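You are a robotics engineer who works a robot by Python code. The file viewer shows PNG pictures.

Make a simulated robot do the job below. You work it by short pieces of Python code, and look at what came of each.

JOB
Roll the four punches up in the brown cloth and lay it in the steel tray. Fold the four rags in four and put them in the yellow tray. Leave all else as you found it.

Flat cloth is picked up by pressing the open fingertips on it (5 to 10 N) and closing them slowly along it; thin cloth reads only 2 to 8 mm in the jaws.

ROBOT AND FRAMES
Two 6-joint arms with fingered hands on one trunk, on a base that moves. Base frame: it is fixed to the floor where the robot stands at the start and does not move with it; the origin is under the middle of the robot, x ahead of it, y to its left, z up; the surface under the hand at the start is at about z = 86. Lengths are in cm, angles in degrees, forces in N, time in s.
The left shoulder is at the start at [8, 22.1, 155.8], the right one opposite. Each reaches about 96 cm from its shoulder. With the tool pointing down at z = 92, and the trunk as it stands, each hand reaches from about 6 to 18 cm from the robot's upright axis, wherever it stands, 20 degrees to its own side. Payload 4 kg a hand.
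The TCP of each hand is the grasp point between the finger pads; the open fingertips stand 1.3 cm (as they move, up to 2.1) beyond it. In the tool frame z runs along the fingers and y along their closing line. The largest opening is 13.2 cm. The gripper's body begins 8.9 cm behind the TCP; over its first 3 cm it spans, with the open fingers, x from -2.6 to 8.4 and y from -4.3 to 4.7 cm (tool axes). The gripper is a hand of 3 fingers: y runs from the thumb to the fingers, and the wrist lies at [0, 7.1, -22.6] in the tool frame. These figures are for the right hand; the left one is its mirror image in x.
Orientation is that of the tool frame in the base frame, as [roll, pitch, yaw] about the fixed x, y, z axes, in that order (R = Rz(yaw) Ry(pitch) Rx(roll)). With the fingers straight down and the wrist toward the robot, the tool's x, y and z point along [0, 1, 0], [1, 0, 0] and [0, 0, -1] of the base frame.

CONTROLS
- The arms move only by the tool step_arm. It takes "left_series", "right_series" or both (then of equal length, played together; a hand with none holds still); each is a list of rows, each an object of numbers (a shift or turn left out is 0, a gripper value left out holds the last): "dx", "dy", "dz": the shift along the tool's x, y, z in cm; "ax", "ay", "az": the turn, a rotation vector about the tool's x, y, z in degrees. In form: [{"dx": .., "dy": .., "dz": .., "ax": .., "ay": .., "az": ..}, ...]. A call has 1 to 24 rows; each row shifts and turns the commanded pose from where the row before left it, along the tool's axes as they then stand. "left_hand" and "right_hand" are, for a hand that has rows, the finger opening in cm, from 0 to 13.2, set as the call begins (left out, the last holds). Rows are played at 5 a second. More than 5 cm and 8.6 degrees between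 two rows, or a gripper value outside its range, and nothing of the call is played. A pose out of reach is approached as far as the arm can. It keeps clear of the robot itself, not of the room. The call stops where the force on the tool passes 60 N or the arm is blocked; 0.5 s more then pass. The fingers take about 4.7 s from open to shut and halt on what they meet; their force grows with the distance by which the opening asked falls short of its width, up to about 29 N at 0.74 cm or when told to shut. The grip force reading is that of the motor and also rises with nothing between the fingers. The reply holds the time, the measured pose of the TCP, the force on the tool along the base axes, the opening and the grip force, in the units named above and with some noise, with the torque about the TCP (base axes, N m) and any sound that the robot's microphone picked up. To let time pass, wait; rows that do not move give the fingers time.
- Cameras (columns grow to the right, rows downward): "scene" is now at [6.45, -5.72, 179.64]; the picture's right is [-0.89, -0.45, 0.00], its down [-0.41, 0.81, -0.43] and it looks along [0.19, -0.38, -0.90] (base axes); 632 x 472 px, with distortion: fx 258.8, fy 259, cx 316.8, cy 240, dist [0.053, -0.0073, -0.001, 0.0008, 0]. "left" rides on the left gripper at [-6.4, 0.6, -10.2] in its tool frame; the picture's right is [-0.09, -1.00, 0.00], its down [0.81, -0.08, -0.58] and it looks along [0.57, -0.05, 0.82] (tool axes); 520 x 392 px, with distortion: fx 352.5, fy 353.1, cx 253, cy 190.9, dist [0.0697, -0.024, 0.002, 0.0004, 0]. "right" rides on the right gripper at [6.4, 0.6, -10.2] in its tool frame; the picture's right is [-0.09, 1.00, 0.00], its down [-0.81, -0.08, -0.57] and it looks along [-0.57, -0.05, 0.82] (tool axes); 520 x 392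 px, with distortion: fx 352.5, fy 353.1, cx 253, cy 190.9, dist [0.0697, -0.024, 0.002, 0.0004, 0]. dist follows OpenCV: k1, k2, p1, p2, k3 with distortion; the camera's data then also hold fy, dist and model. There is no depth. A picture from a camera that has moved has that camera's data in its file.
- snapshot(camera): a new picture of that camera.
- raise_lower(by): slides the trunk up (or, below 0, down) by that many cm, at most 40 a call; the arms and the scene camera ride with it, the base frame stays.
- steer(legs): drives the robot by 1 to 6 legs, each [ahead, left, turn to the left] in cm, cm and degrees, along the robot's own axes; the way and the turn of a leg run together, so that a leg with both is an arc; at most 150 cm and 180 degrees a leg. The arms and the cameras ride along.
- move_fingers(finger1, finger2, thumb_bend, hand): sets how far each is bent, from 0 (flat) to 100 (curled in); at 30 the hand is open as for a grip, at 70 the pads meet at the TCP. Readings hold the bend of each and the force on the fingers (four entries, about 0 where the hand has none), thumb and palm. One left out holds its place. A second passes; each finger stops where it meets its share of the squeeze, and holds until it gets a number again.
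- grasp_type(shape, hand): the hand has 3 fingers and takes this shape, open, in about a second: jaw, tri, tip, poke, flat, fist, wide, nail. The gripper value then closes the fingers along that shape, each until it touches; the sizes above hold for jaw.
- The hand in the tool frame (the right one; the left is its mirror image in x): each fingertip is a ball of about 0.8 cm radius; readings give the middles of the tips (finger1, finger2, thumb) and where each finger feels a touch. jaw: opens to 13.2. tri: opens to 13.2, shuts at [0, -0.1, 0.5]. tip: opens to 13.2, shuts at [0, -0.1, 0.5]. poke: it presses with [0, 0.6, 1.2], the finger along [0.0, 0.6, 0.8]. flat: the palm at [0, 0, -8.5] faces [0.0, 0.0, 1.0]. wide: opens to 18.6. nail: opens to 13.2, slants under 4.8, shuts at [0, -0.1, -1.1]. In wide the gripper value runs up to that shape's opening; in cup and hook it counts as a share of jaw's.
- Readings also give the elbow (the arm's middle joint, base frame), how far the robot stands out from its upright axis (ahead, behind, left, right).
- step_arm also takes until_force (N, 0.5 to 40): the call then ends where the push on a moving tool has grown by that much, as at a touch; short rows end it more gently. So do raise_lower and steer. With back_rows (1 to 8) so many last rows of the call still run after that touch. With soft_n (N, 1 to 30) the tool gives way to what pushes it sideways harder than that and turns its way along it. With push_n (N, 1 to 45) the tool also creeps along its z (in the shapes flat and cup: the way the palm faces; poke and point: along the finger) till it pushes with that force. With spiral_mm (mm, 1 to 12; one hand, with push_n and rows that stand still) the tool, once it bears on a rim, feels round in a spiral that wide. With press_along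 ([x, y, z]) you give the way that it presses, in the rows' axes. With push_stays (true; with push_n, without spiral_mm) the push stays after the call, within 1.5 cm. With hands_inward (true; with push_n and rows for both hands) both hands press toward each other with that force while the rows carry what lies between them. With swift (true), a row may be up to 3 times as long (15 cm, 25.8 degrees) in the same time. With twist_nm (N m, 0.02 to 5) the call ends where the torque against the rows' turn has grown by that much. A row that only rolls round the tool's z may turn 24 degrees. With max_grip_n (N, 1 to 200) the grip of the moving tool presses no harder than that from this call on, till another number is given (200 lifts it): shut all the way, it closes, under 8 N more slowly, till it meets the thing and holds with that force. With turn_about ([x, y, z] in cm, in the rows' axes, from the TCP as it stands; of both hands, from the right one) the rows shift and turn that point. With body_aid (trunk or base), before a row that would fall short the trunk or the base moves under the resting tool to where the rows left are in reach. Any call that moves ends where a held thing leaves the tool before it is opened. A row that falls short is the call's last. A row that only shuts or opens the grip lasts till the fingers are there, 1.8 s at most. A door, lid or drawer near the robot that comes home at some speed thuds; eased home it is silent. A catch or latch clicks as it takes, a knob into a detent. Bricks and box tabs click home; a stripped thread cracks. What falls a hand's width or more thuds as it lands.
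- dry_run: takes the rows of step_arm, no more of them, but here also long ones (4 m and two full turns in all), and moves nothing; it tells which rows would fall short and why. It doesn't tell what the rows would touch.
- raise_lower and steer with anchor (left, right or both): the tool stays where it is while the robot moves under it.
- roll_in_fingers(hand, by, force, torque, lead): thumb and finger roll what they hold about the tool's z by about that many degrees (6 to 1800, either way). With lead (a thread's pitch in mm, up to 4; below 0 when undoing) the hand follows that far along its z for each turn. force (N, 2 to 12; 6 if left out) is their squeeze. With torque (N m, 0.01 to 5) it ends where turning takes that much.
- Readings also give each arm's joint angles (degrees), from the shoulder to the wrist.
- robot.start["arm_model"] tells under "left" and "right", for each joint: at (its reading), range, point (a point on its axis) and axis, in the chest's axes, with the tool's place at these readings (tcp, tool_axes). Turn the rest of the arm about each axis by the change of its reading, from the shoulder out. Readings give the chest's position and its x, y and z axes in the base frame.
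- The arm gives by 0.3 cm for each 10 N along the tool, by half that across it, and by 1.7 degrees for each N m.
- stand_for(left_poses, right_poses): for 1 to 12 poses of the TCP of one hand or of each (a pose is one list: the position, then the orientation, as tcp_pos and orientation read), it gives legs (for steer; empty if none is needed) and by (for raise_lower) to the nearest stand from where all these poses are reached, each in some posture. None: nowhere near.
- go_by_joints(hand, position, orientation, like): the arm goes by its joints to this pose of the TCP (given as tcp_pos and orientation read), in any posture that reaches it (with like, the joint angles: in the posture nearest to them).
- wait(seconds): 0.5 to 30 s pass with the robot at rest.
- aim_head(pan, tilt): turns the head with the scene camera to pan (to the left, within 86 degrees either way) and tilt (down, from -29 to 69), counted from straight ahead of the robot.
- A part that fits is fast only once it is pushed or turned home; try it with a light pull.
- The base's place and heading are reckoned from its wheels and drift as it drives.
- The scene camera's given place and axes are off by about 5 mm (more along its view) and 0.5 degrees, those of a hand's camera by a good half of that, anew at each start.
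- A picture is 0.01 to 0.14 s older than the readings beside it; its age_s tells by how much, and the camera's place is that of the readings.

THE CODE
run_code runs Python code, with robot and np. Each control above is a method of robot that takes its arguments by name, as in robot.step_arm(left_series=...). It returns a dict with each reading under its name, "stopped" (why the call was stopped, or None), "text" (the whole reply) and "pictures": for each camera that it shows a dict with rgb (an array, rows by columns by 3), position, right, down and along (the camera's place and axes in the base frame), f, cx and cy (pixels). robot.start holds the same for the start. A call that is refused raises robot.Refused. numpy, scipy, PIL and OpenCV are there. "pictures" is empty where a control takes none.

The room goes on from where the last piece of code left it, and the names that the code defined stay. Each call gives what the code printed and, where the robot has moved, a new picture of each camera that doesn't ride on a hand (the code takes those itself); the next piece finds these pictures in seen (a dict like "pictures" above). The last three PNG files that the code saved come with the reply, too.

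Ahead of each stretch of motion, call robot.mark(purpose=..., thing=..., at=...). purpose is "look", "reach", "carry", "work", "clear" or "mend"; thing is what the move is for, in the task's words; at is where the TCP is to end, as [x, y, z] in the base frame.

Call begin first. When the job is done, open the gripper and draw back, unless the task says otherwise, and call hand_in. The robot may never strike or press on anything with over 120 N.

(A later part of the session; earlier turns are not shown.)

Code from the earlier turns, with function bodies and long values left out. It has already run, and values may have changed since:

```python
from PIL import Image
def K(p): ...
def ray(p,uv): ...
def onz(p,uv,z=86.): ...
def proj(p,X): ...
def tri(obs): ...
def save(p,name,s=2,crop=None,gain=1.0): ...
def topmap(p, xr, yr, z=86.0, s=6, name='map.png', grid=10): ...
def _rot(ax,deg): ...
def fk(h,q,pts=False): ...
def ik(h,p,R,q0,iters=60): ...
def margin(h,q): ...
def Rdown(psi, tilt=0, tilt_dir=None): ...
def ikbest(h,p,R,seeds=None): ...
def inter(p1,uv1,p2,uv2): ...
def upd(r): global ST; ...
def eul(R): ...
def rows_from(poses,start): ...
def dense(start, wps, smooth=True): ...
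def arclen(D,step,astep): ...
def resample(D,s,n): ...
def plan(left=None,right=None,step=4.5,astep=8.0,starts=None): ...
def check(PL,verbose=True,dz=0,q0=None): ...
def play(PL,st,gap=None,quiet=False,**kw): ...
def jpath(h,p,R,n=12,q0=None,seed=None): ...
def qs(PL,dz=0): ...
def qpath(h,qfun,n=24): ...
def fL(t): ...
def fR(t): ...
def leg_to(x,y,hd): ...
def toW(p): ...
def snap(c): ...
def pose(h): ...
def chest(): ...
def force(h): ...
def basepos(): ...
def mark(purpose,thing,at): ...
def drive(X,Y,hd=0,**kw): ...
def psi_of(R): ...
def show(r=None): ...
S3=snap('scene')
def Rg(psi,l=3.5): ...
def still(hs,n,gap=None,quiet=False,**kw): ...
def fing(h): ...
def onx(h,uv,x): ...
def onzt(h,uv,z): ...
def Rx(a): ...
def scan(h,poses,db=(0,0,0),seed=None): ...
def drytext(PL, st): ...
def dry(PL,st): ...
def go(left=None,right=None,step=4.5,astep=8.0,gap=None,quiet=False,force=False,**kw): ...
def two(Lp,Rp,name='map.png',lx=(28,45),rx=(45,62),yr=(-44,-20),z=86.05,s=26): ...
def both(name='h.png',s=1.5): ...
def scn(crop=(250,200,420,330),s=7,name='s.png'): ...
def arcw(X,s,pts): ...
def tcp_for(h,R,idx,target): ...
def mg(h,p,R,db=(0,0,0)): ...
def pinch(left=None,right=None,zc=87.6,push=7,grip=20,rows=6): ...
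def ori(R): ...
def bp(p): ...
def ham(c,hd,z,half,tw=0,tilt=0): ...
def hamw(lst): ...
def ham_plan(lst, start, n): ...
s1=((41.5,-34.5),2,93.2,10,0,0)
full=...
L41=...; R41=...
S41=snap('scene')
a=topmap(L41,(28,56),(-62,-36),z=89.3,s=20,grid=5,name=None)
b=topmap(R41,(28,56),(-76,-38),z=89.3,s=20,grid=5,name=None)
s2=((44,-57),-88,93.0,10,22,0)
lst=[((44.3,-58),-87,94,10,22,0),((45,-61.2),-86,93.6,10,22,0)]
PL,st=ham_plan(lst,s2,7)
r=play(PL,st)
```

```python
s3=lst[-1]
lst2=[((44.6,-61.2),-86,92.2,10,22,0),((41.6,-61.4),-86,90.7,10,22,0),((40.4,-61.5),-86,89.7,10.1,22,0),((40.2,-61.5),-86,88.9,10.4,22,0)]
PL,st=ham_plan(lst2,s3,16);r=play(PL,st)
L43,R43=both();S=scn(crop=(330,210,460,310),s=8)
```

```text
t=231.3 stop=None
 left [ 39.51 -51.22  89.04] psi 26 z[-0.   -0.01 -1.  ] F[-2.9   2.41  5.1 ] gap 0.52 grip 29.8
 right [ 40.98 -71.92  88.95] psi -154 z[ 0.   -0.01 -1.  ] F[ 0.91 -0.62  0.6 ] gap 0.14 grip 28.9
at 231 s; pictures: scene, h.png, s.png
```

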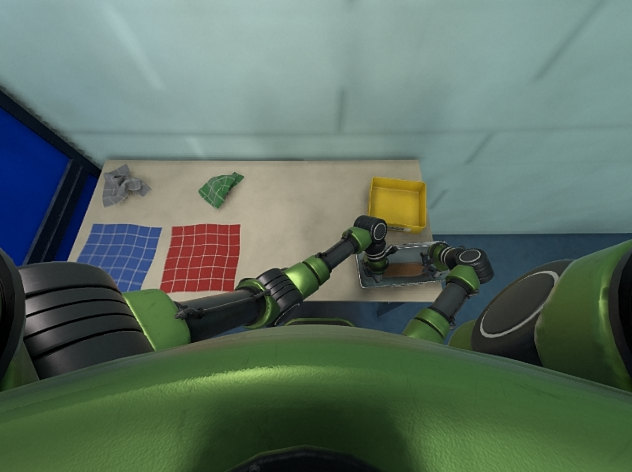

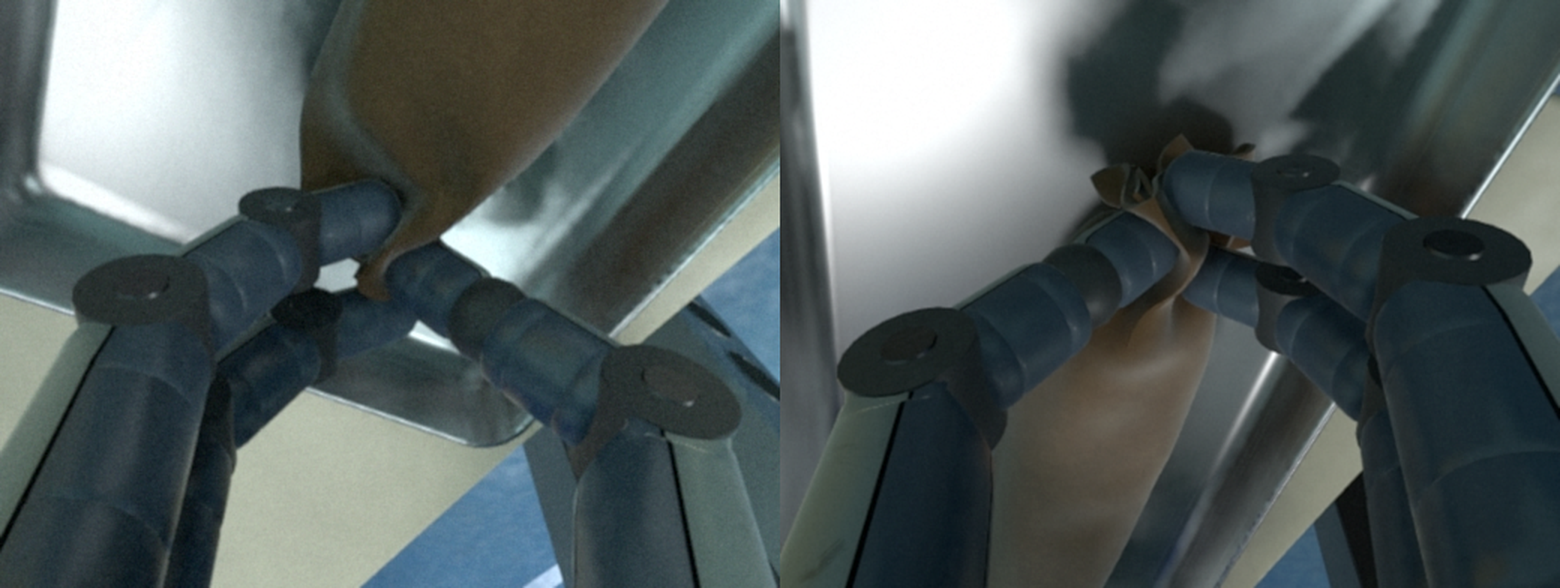

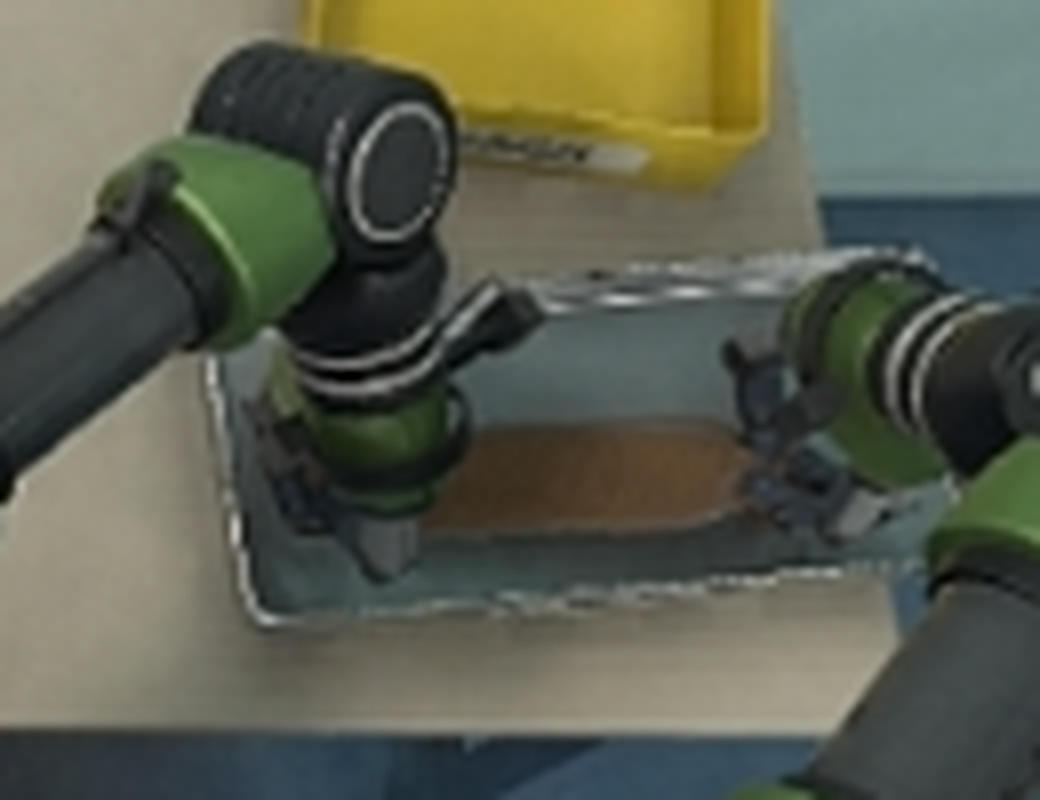

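```python
mark("clear","the roll of punches",[42,-72,97])
pl,Rl=pose('left');pr,Rr=pose('right')
r=go([(pl+[0,0.2,0.4],None),(pl+[0,0.6,2.0],None)],[(pr+[0,-0.2,0.4],None),(pr+[0,-0.6,2.0],None)],step=0.4,gap={'left':2.6,'right':2.6},quiet=True)
mark("mend","steel tray: slide it back to its place",[40.5,-39.3,88.9])
r=go([([40,-49,93.5],Rdown(45)),([40.8,-46.4,93],Rdown(92))],[([42,-74,96],Rdown(-160)),([43,-72,99],Rdown(-160))],step=2)
L44,R44=both();topmap(L44,(30,52),(-60,-36),z=89.3,s=25,grid=5);save(R44,'r.png',s=3,crop=(110,80,410,392),gain=1.3)
```

```text
t=235.4 stop=None
 left [ 40.83 -46.47  93.03] psi 92 z[-0.   -0.01 -1.  ] F[-0.15 -0.49  0.  ] gap 2.52 grip 0.1
 right [ 42.98 -72.    99.09] psi -160 z[-0.  0. -1.] F[ 0.07 -1.52 -0.3 ] gap 2.70 grip 0.1
at 235 s; pictures: scene, h.png, map.png, r.png
```

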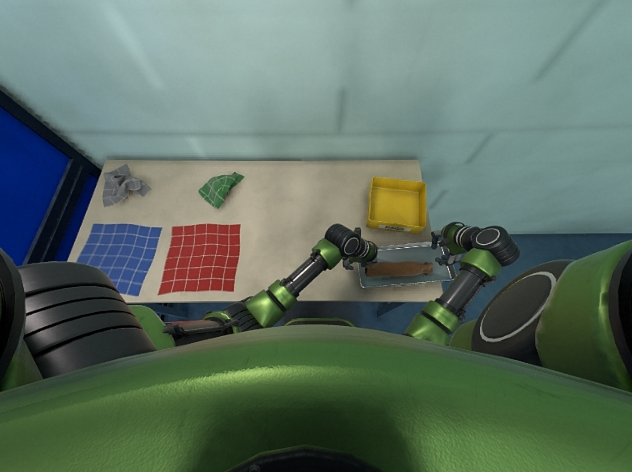

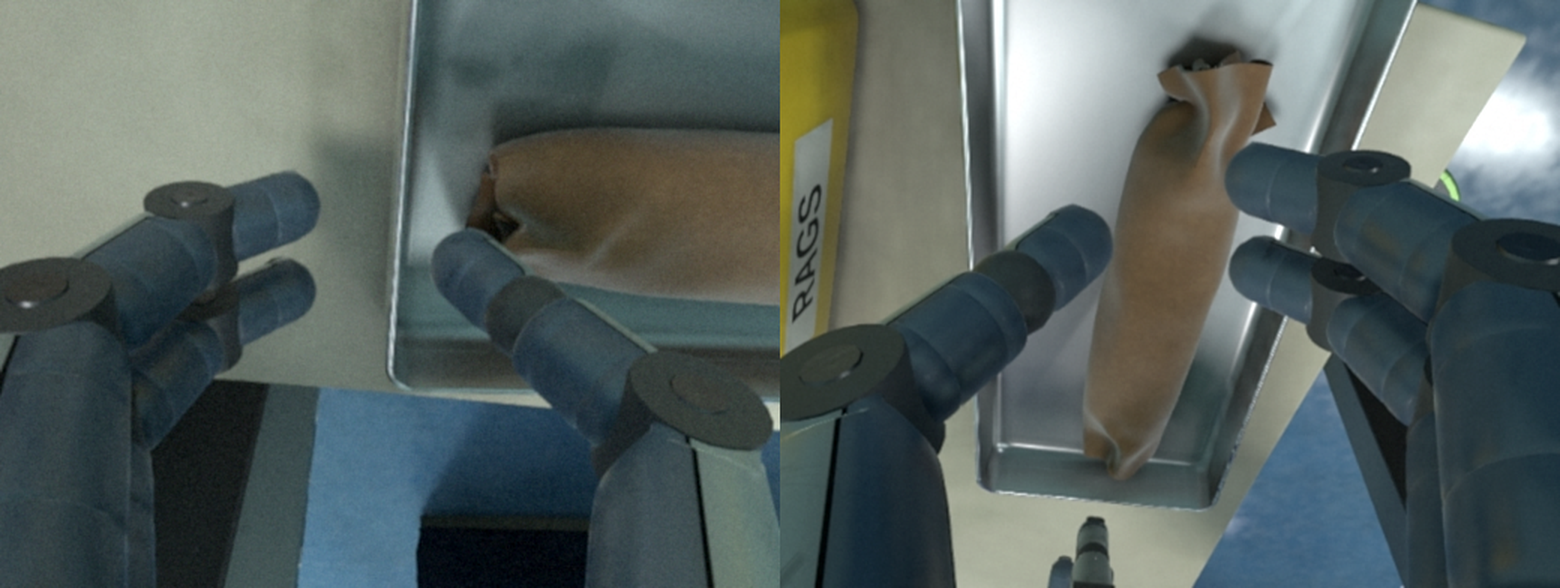

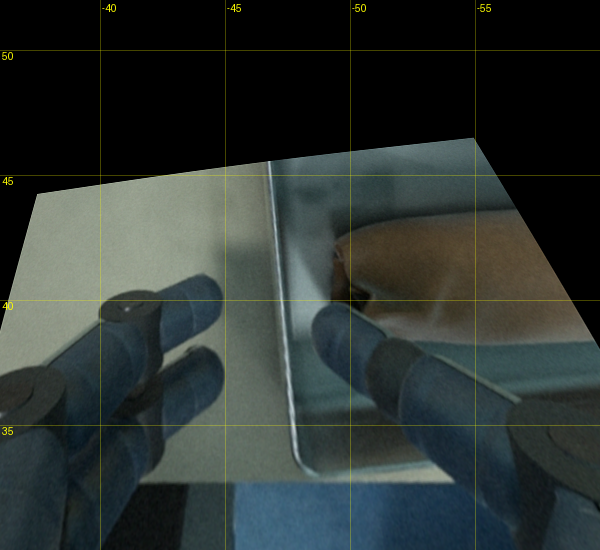

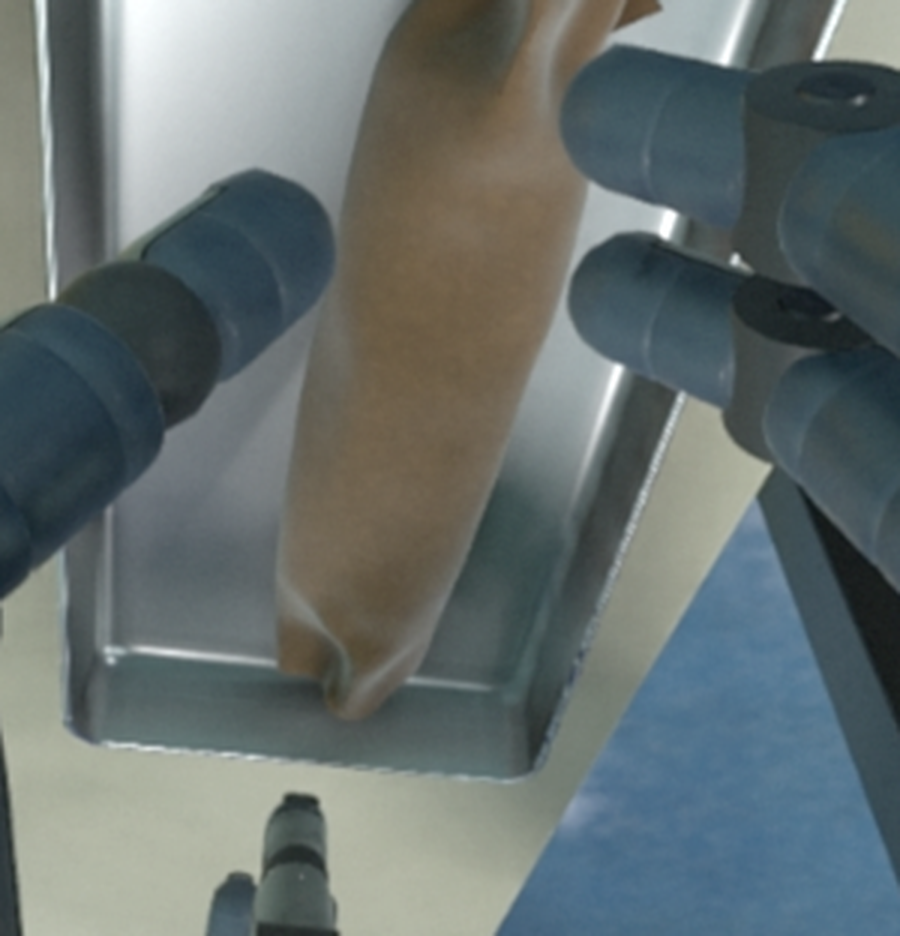

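```python
r=go([([40.0,-46.25,89.0],Rx(-6)@Rdown(92))],step=0.8,until_force=4)
r=go([([39.9,-38.9,89.0],None)],step=0.6,until_force=12)
p,R=pose('left')
r=go([(p+[0,-0.5,1.0],None),(p+[0,-0.5,4],None),([44,-32,97],Rdown(92))],step=2)
S45=snap('scene')
a=topmap(S3,(25,60),(-88,-34),z=89.3,s=16,grid=5,name=None);b=topmap(S45,(25,60),(-88,-34),z=89.3,s=16,grid=5,name=None)
Image.fromarray(np.vstack([np.array(a),np.array(b)])).save('map.png')
L45,R45=both()
```

```text
t=237.8 stop=None
 left [ 40.01 -46.12  89.03] psi 92 z[ 0.  -0.1 -1. ] F[-0.49  0.15  0.2 ] gap 2.52 grip 0.1
 right [ 42.98 -71.99  99.09] psi -160 z[-0.  0. -1.] F[ 0.4  -1.14 -0.2 ] gap 2.70 grip 0.2
t=241.3 stop=None
 left [ 39.88 -39.03  88.95] psi 92 z[ 0.  -0.1 -1. ] F[ 0.57 -3.52  0.2 ] gap 2.61 grip 0.1
 right [ 43.01 -72.02  99.06] psi -160 z[-0.  0. -1.] F[ 0.69 -0.61 -0.1 ] gap 2.70 grip 0.0
t=243.5 stop=None
 left [ 44.01 -31.91  96.99] psi 92 z[-0. -0. -1.] F[ 0.19  0.35 -0.1 ] gap 2.55 grip 0.1
 right [ 42.99 -71.97  99.1 ] psi -160 z[-0.  0. -1.] F[ 0.54 -0.87 -0.1 ] gap 2.70 grip 0.0
at 243 s; pictures: scene, map.png, h.png
```

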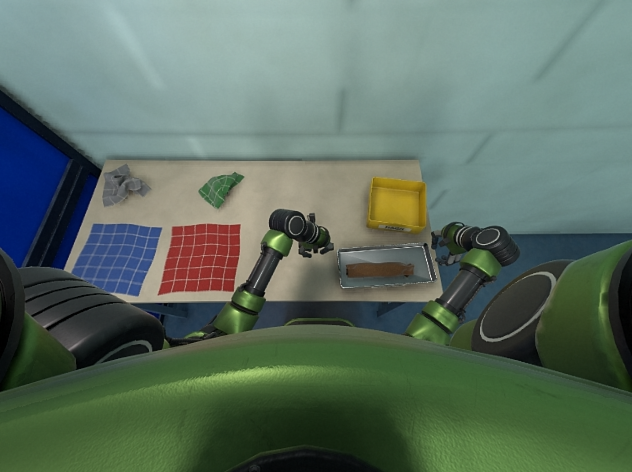

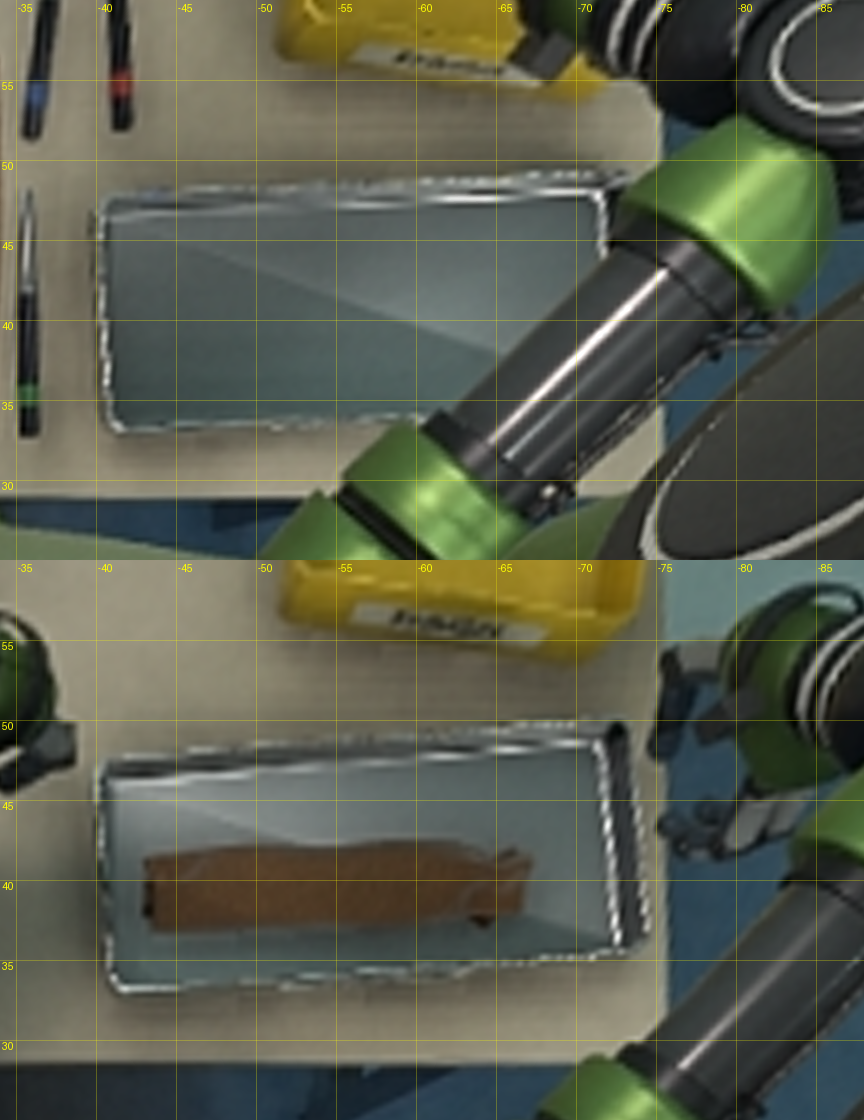

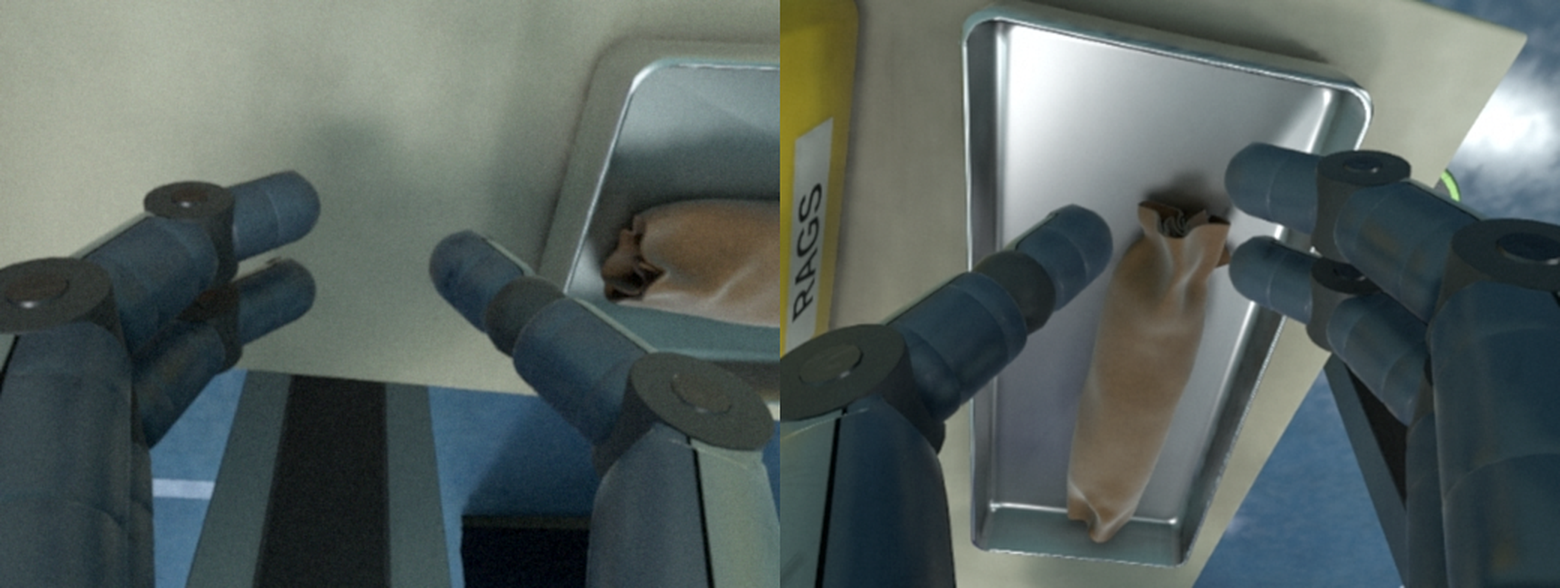

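```python
upd(robot.snapshot(camera='scene'));show();print(basepos())
S46=snap('scene');topmap(S46,(25,95),(-12,68),s=13,grid=10)
b=basepos();db=(10-b[0],8-b[1],0)
def Ry(a): return _rot([0,1.,0],-a)   # +a: tool z leans toward +X
print((Ry(20)@Rdown(0))[:,2])
for h,X in (('left',57.3),('right',35)):
    s=1 if h=='left' else -1
    for l in scan(h,[([X,22.3,87.5],Rdown(90*s)),([X,11,97.5],Rx(15)@Rdown(90*s)),([X,0,88.4],Rx(35)@Rdown(90*s)),([X,-4,87.8],Rx(5)@Rdown(90*s))],db): print(h,l)
for psi in (0,15):
    for l in scan('left',[([58,3.5,87.5],Rdown(psi)),([52,3.5,93],Ry(10)@Rdown(psi)),([46,3.5,97.5],Ry(20)@Rdown(psi)),([35.5,3.5,88.6],Ry(35)@Rdown(psi)),([31.5,3.5,88],Ry(10)@Rdown(psi))],db,seed=[-30,10,0,70,30,-100,50]): print('2nd',psi,l)
```

```text
t=243.5 stop=None
 left [ 44.01 -31.91  96.99] psi 92 z[-0. -0. -1.] F[ 0.19  0.35 -0.1 ] gap 2.55 grip 0.1
 right [ 42.99 -71.97  99.1 ] psi -160 z[-0.  0. -1.] F[ 0.54 -0.87 -0.1 ] gap 2.70 grip 0.0
[  5.5  -32.73   0.  ]
[ 0.34  0.   -0.94]
left [-1, 4, 78, 40, -83, 86] m32 e0.0 elb[ 24.  30. 119.]
left [-25, 8, 91, 23, -88, 116] m27 e0.0 elb[ 26.  26. 119.]
left [-44, 33, 36, 4, -66, 132] m34 e0.0 elb[ 35.  14. 127.]
left [-36, 20, 57, 33, -59, 114] m55 e0.0 elb[ 31.  20. 122.]
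right [-60, -5, 88, 25, -50, 139] m33 e0.0 elb[ 18. -14. 118.]
right [-36, -26, 117, 49, -62, 113] m30 e0.0 elb[  7. -22. 121.]
right [16, -24, 90, 70, -98, 63] m17 e0.0 elb[  6. -11. 120.]
right [-3, -30, 106, 46, -78, 83] m36 e0.0 elb[  3. -15. 121.]
2nd 0 [-30, 35, 32, 19, -102, 27] m13 e0.0 elb[ 39.  18. 127.]
2nd 0 [-36, 12, 78, 19, -114, 40] m1 e0.0 elb[ 27.  23. 120.]
2nd 0 [-45, 0, 101, 15, -115, 49] m0 e0.0 elb[ 20.  28. 118.]
2nd 0 [-69, -13, 97, 5, -86, 68] m29 e0.0 elb[ 16.  35. 118.]
2nd 0 [-58, -9, 94, 26, -101, 59] m14 e0.0 elb[ 17.  32. 118.]
2nd 15 [-28, 31, 38, 26, -100, 40] m15 e0.0 elb[ 38.  20. 126.]
2nd 15 [-34, 10, 81, 25, -109, 52] m6 e0.0 elb[ 26.  24. 120.]
2nd 15 [-43, -2, 103, 21, -107, 61] m8 e0.0 elb[ 20.  29. 118.]
2nd 15 [-68, -16, 99, 8, -76, 78] m39 e0.0 elb[ 15.  36. 119.]
2nd 15 [-57, -12, 96, 30, -93, 70] m22 e0.0 elb[ 16.  33. 118.]
at 243 s; pictures: map.png
```

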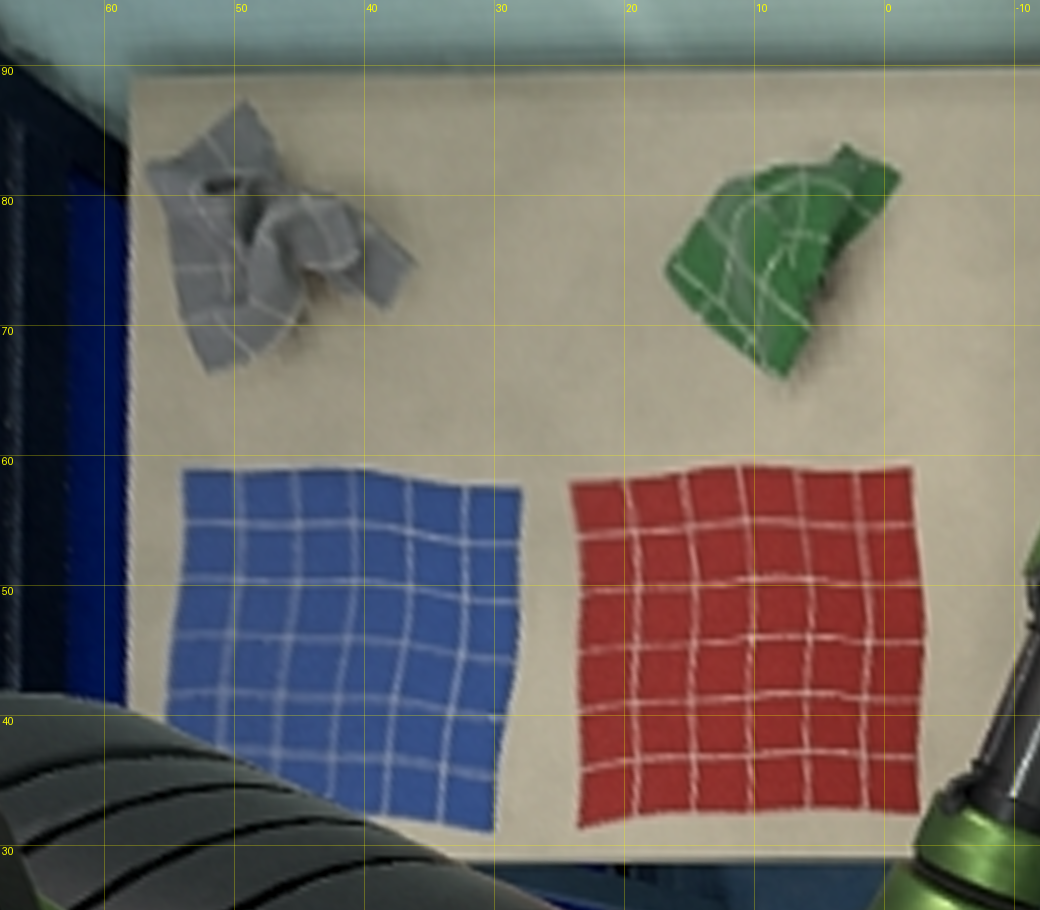

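```python
mark("reach","red rag: corners of its left edge",[56.5,22.3,88])
drive(9.5,5,0)
WL=[([54,16,95],Rdown(91)),([56.5,22.5,91.5],Rdown(90))]
WR=[([46,-18,98],Rdown(-120)),([39,5,95],Rdown(-98)),([34.3,22.0,91.5],Rdown(-90))]
r=go(WL,WR,step=3.5,gap={'left':2.0,'right':2.0},max_grip_n=200)
def two2(Lp,Rp,lx,rx,yr,z=86.05,s=24,name='map.png'):
    a=topmap(Lp,lx,yr,z=z,s=s,grid=5,name=None);b=topmap(Rp,rx,yr,z=z,s=s,grid=5,name=None)
    o=[a,b] if lx[0]>rx[0] else [b,a]
    Image.fromarray(np.vstack([np.array(i) for i in o])).save(name)
L47,R47=both();two2(L47,R47,(46,62),(27,42),(10,34))
```

```text
base [9.47 5.1  0.6 ] None
t=250.6 stop=None
 left [56.53 22.26 91.49] psi 90 z[-0.  0. -1.] F[ 0.5   0.07 -0.2 ] gap 1.86 grip 0.0
 right [34.31 21.82 91.52] psi -90 z[-0.    0.01 -1.  ] F[ 0.08 -0.27  0.2 ] gap 2.06 grip 0.1
at 251 s; pictures: scene, h.png, map.png
```

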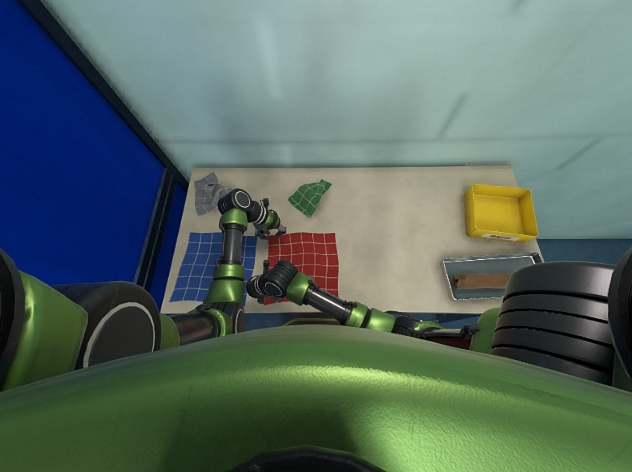

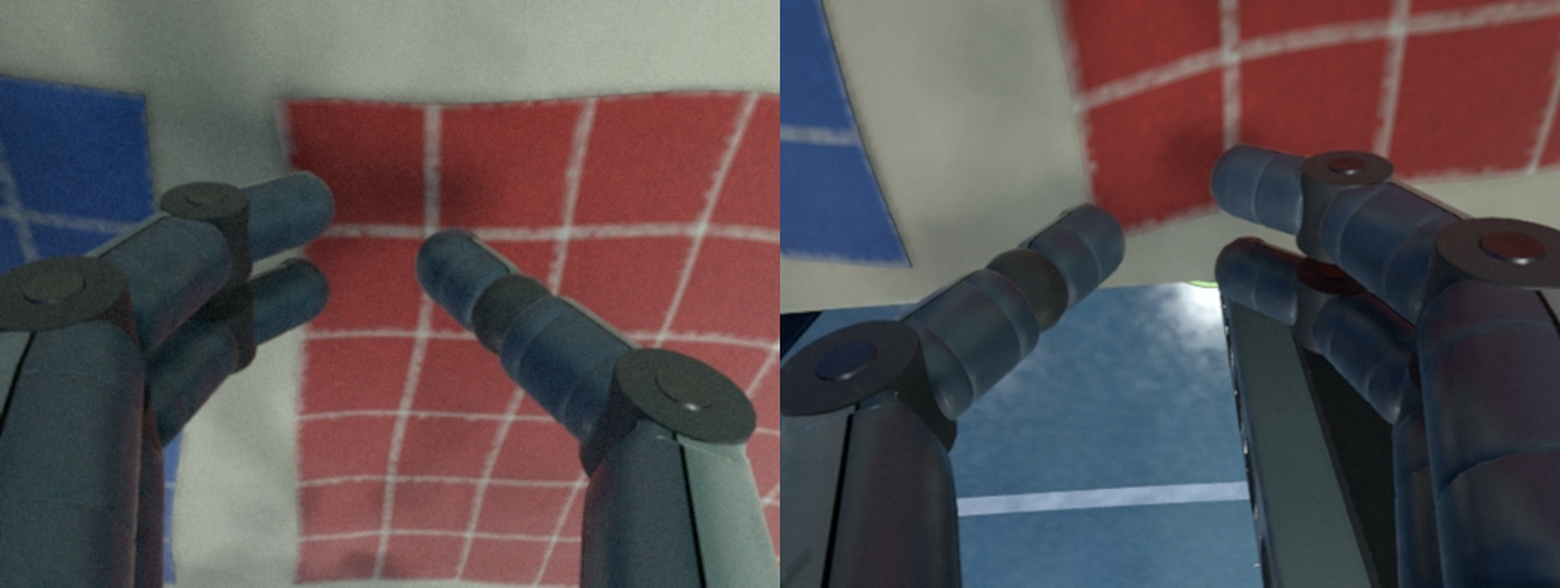

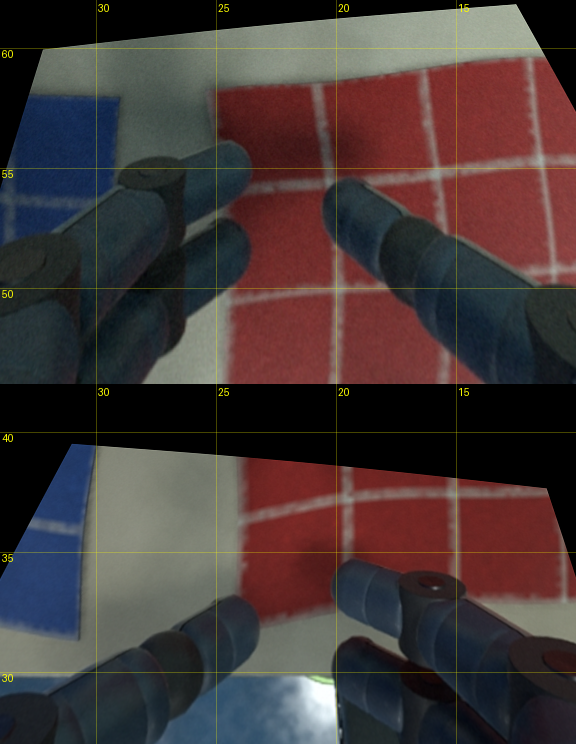

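```python
mark("work","red rag: first fold",[56.5,0,88.4])
pinch(([56.3,23.6],Rdown(90)),([34.2,22.65],Rdown(-90)),grip=15);fing('left');fing('right')
r=go([([56.3,23.4,88.8],None),([56.25,20.5,91.5],Rx(3)@Rdown(90))],[([34.3,22.45,88.8],None),([34.45,19.6,91.5],Rx(3)@Rdown(-90))],step=0.9,astep=3)
L48,R48=both();S48=snap('scene');topmap(S48,(25,65),(-10,35),s=18,grid=5)
```

```text
pressed {'left': (array([56.32, 23.59, 87.45]), array([-1.74, -0.87,  8.8 ])), 'right': (array([34.2 , 22.56, 87.48]), array([ 0.15, -0.77,  6.6 ]))}
t=259.1 stop=None
 left [56.35 23.59 87.49] psi 90 z[ 0. -0. -1.] F[-1.97 -0.05  7.5 ] gap 0.00 grip 14.8
 right [34.29 22.63 87.43] psi -90 z[-0. -0. -1.] F[1.04 0.22 5.1 ] gap 0.06 grip 15.4
left forces [2.4, 0.0, 0.1, 0.0, 0.0, 0.1] tips [[-1.17, 0.5, 0.59], [1.17, 0.42, 0.48], [0.0, -0.66, 0.44]] bend [71.0, 71.0, 70.0] touch [[-1.0, 0.3, 1.35], None, None]
right forces [0.1, 0.0, 0.0, 0.1, 0.1, 0.0] tips [[1.2, 0.73, 0.36], [-1.18, 0.31, 0.53], [-0.1, -1.0, 0.4]] bend [71.0, 72.0, 69.0] touch [None, None, [-0.07, -1.04, 1.55]]
t=260.9 stop=None
 left [56.2  20.47 91.25] psi 90 z[-0.01  0.05 -1.  ] F[-1.06 -0.67 -1.3 ] gap 0.00 grip 15.3
 right [34.35 19.51 91.24] psi -90 z[-0.    0.05 -1.  ] F[ 1.35  0.17 -0.4 ] gap 0.06 grip 15.0
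at 261 s; pictures: scene, h.png, map.png
```

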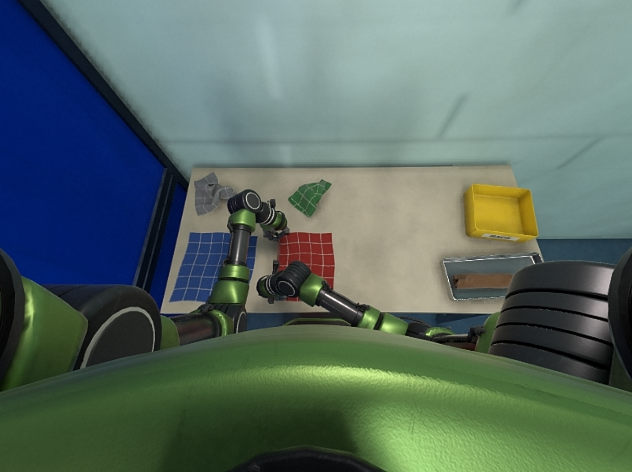

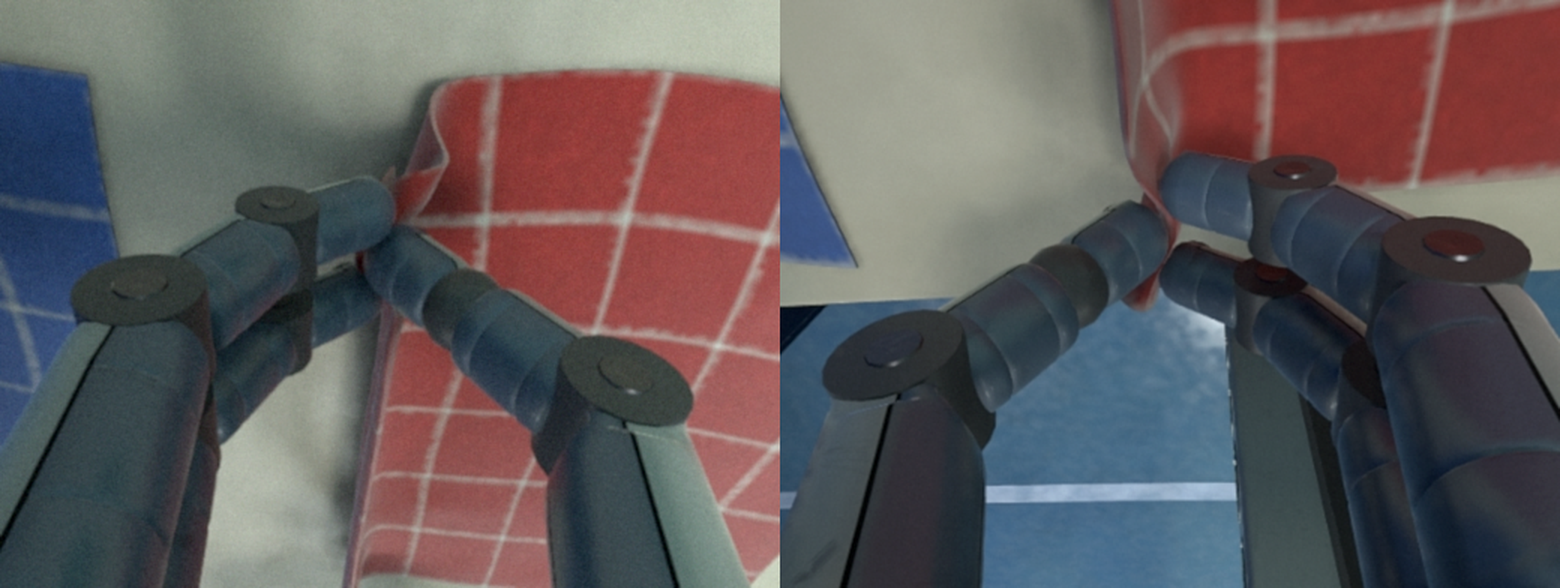

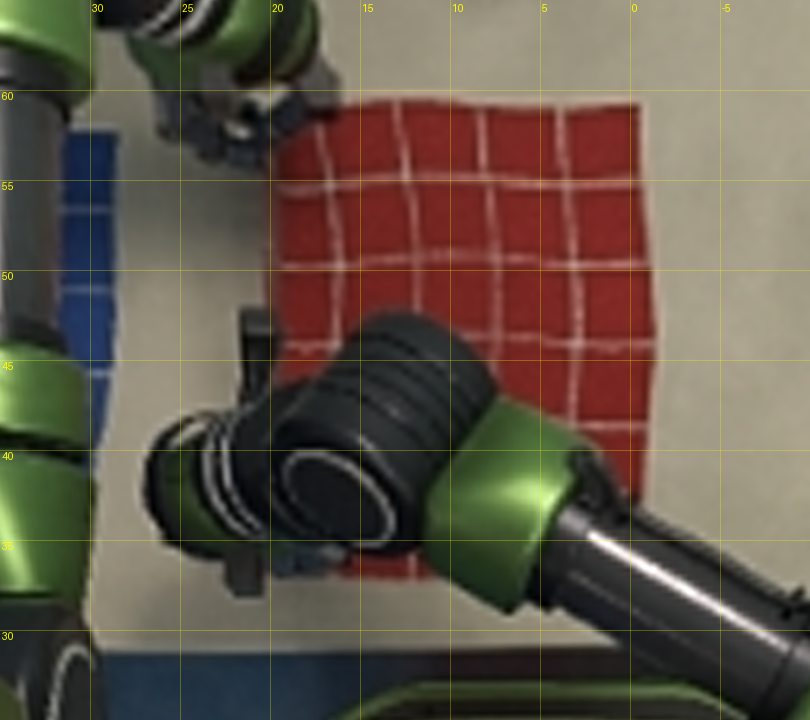

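```python
r=go(arcw(56.4,1,[(16.3,95.3,8),(12.6,97.0,13)])+arcw(56.9,1,[(8.6,95.2,20),(4.6,91.2,27)]),arcw(34.6,-1,[(15.4,95.3,8),(11.8,97.0,13)])+arcw(35.1,-1,[(8.0,95.2,20),(4.2,91.2,27)]),step=1.3,astep=4)
L49,R49=both();two2(L49,R49,(46,63),(28,42),(-8,16))
```

```text
t=264.7 stop=None
 left [56.91  4.55 91.1 ] psi 90 z[-0.    0.46 -0.89] F[-1.42 -0.7  -1.8 ] gap 0.00 grip 14.8
 right [35.2   4.12 91.21] psi -90 z[-0.    0.46 -0.89] F[ 2.    0.72 -0.3 ] gap 0.06 grip 15.1
at 265 s; pictures: scene, h.png, map.png
```

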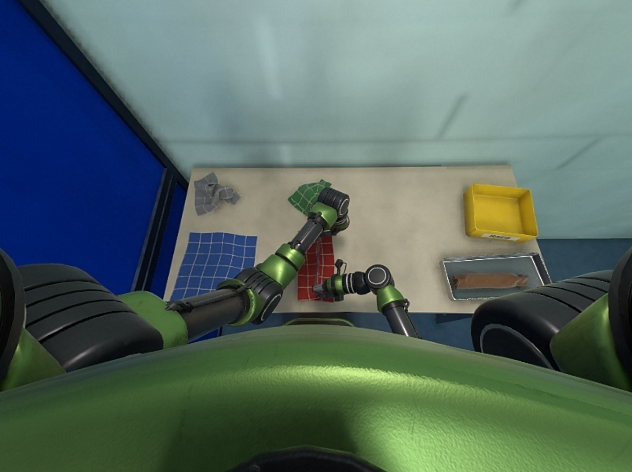

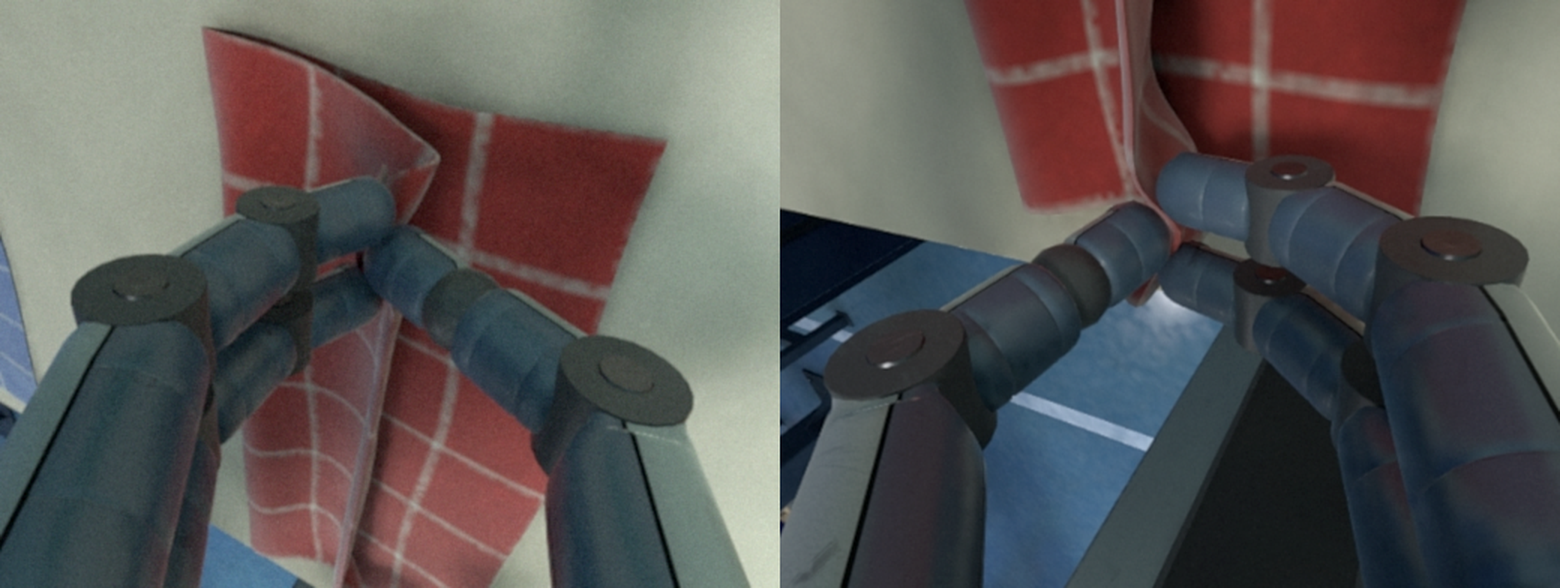

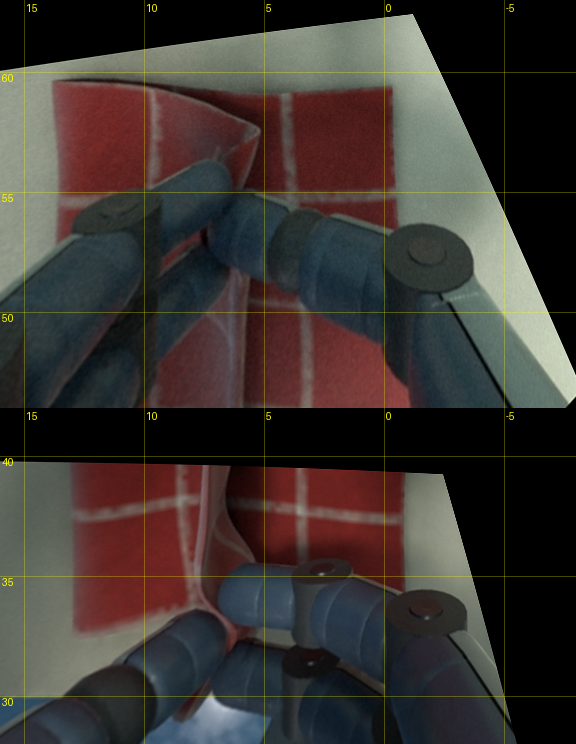

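```python
r=go(arcw(57.1,1,[(2.6,89.2,30),(2.0,88.35,30)]),arcw(35.2,-1,[(2.2,89.2,30),(1.55,88.35,30)]),step=0.7,astep=3,quiet=True)
r=go(arcw(57.1,1,[(1.6,88.6,22),(1.4,88.5,0)]),arcw(35.2,-1,[(1.15,88.6,22),(0.95,88.5,0)]),step=0.5,astep=4,gap={'left':3.2,'right':3.2})
L50,R50=both();two2(L50,R50,(46,63),(28,42),(-8,16))
```

```text
t=271.0 stop=None
 left [57.09  1.39 88.52] psi 90 z[ 0.  0. -1.] F[-0.16 -0.71 -0.5 ] gap 3.22 grip 0.0
 right [35.2   0.94 88.45] psi -90 z[-0. -0. -1.] F[ 0.04 -0.14 -0.2 ] gap 3.25 grip 0.1
at 271 s; pictures: scene, h.png, map.png
```

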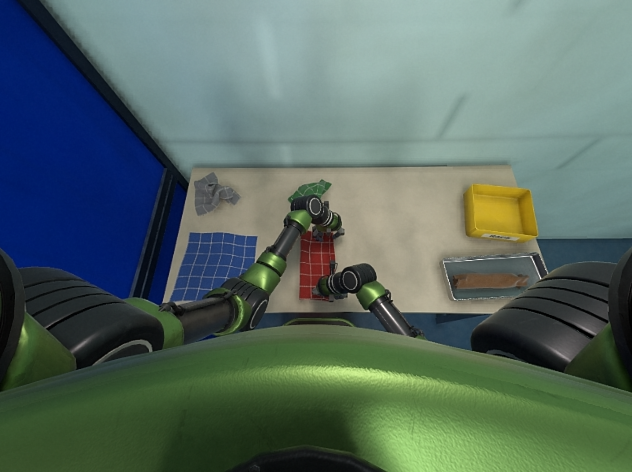

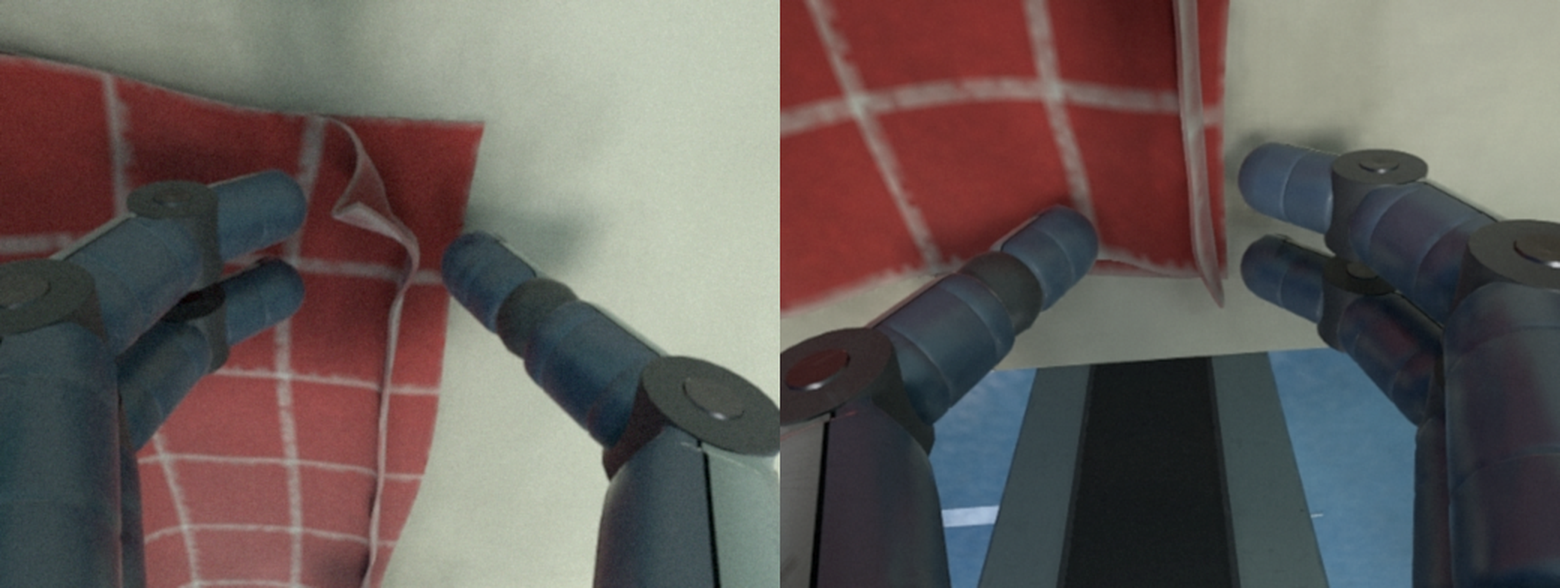

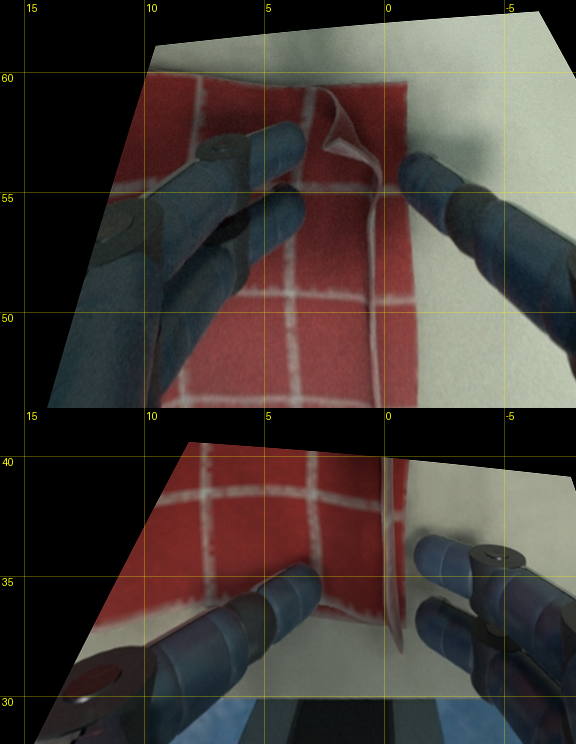

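```python
show()
L,R=both('h')
p=snap('scene'); save(p,'s.png',2)
import inspect
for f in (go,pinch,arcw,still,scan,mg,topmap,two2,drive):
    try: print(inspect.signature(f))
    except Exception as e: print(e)
```

```text
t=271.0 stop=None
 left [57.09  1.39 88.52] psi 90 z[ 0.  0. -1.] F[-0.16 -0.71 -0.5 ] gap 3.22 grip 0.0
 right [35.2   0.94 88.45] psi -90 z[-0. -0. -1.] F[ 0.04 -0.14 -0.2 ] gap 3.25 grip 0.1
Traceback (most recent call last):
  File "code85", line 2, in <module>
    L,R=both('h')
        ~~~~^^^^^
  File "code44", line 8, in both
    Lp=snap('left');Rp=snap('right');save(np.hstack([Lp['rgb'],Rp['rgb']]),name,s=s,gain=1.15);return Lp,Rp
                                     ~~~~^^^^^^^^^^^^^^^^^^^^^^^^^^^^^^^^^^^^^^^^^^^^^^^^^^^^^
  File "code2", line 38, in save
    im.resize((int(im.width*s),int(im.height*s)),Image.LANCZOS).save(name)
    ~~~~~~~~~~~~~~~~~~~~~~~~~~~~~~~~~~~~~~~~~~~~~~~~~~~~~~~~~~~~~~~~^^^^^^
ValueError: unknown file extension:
at 271 s; pictures: none, as the robot has not moved
```

```python
L,R=both('h.png')
p=snap('scene'); save(p,'s.png',2)
```

```text
at 271 s; pictures: h.png, s.png
```

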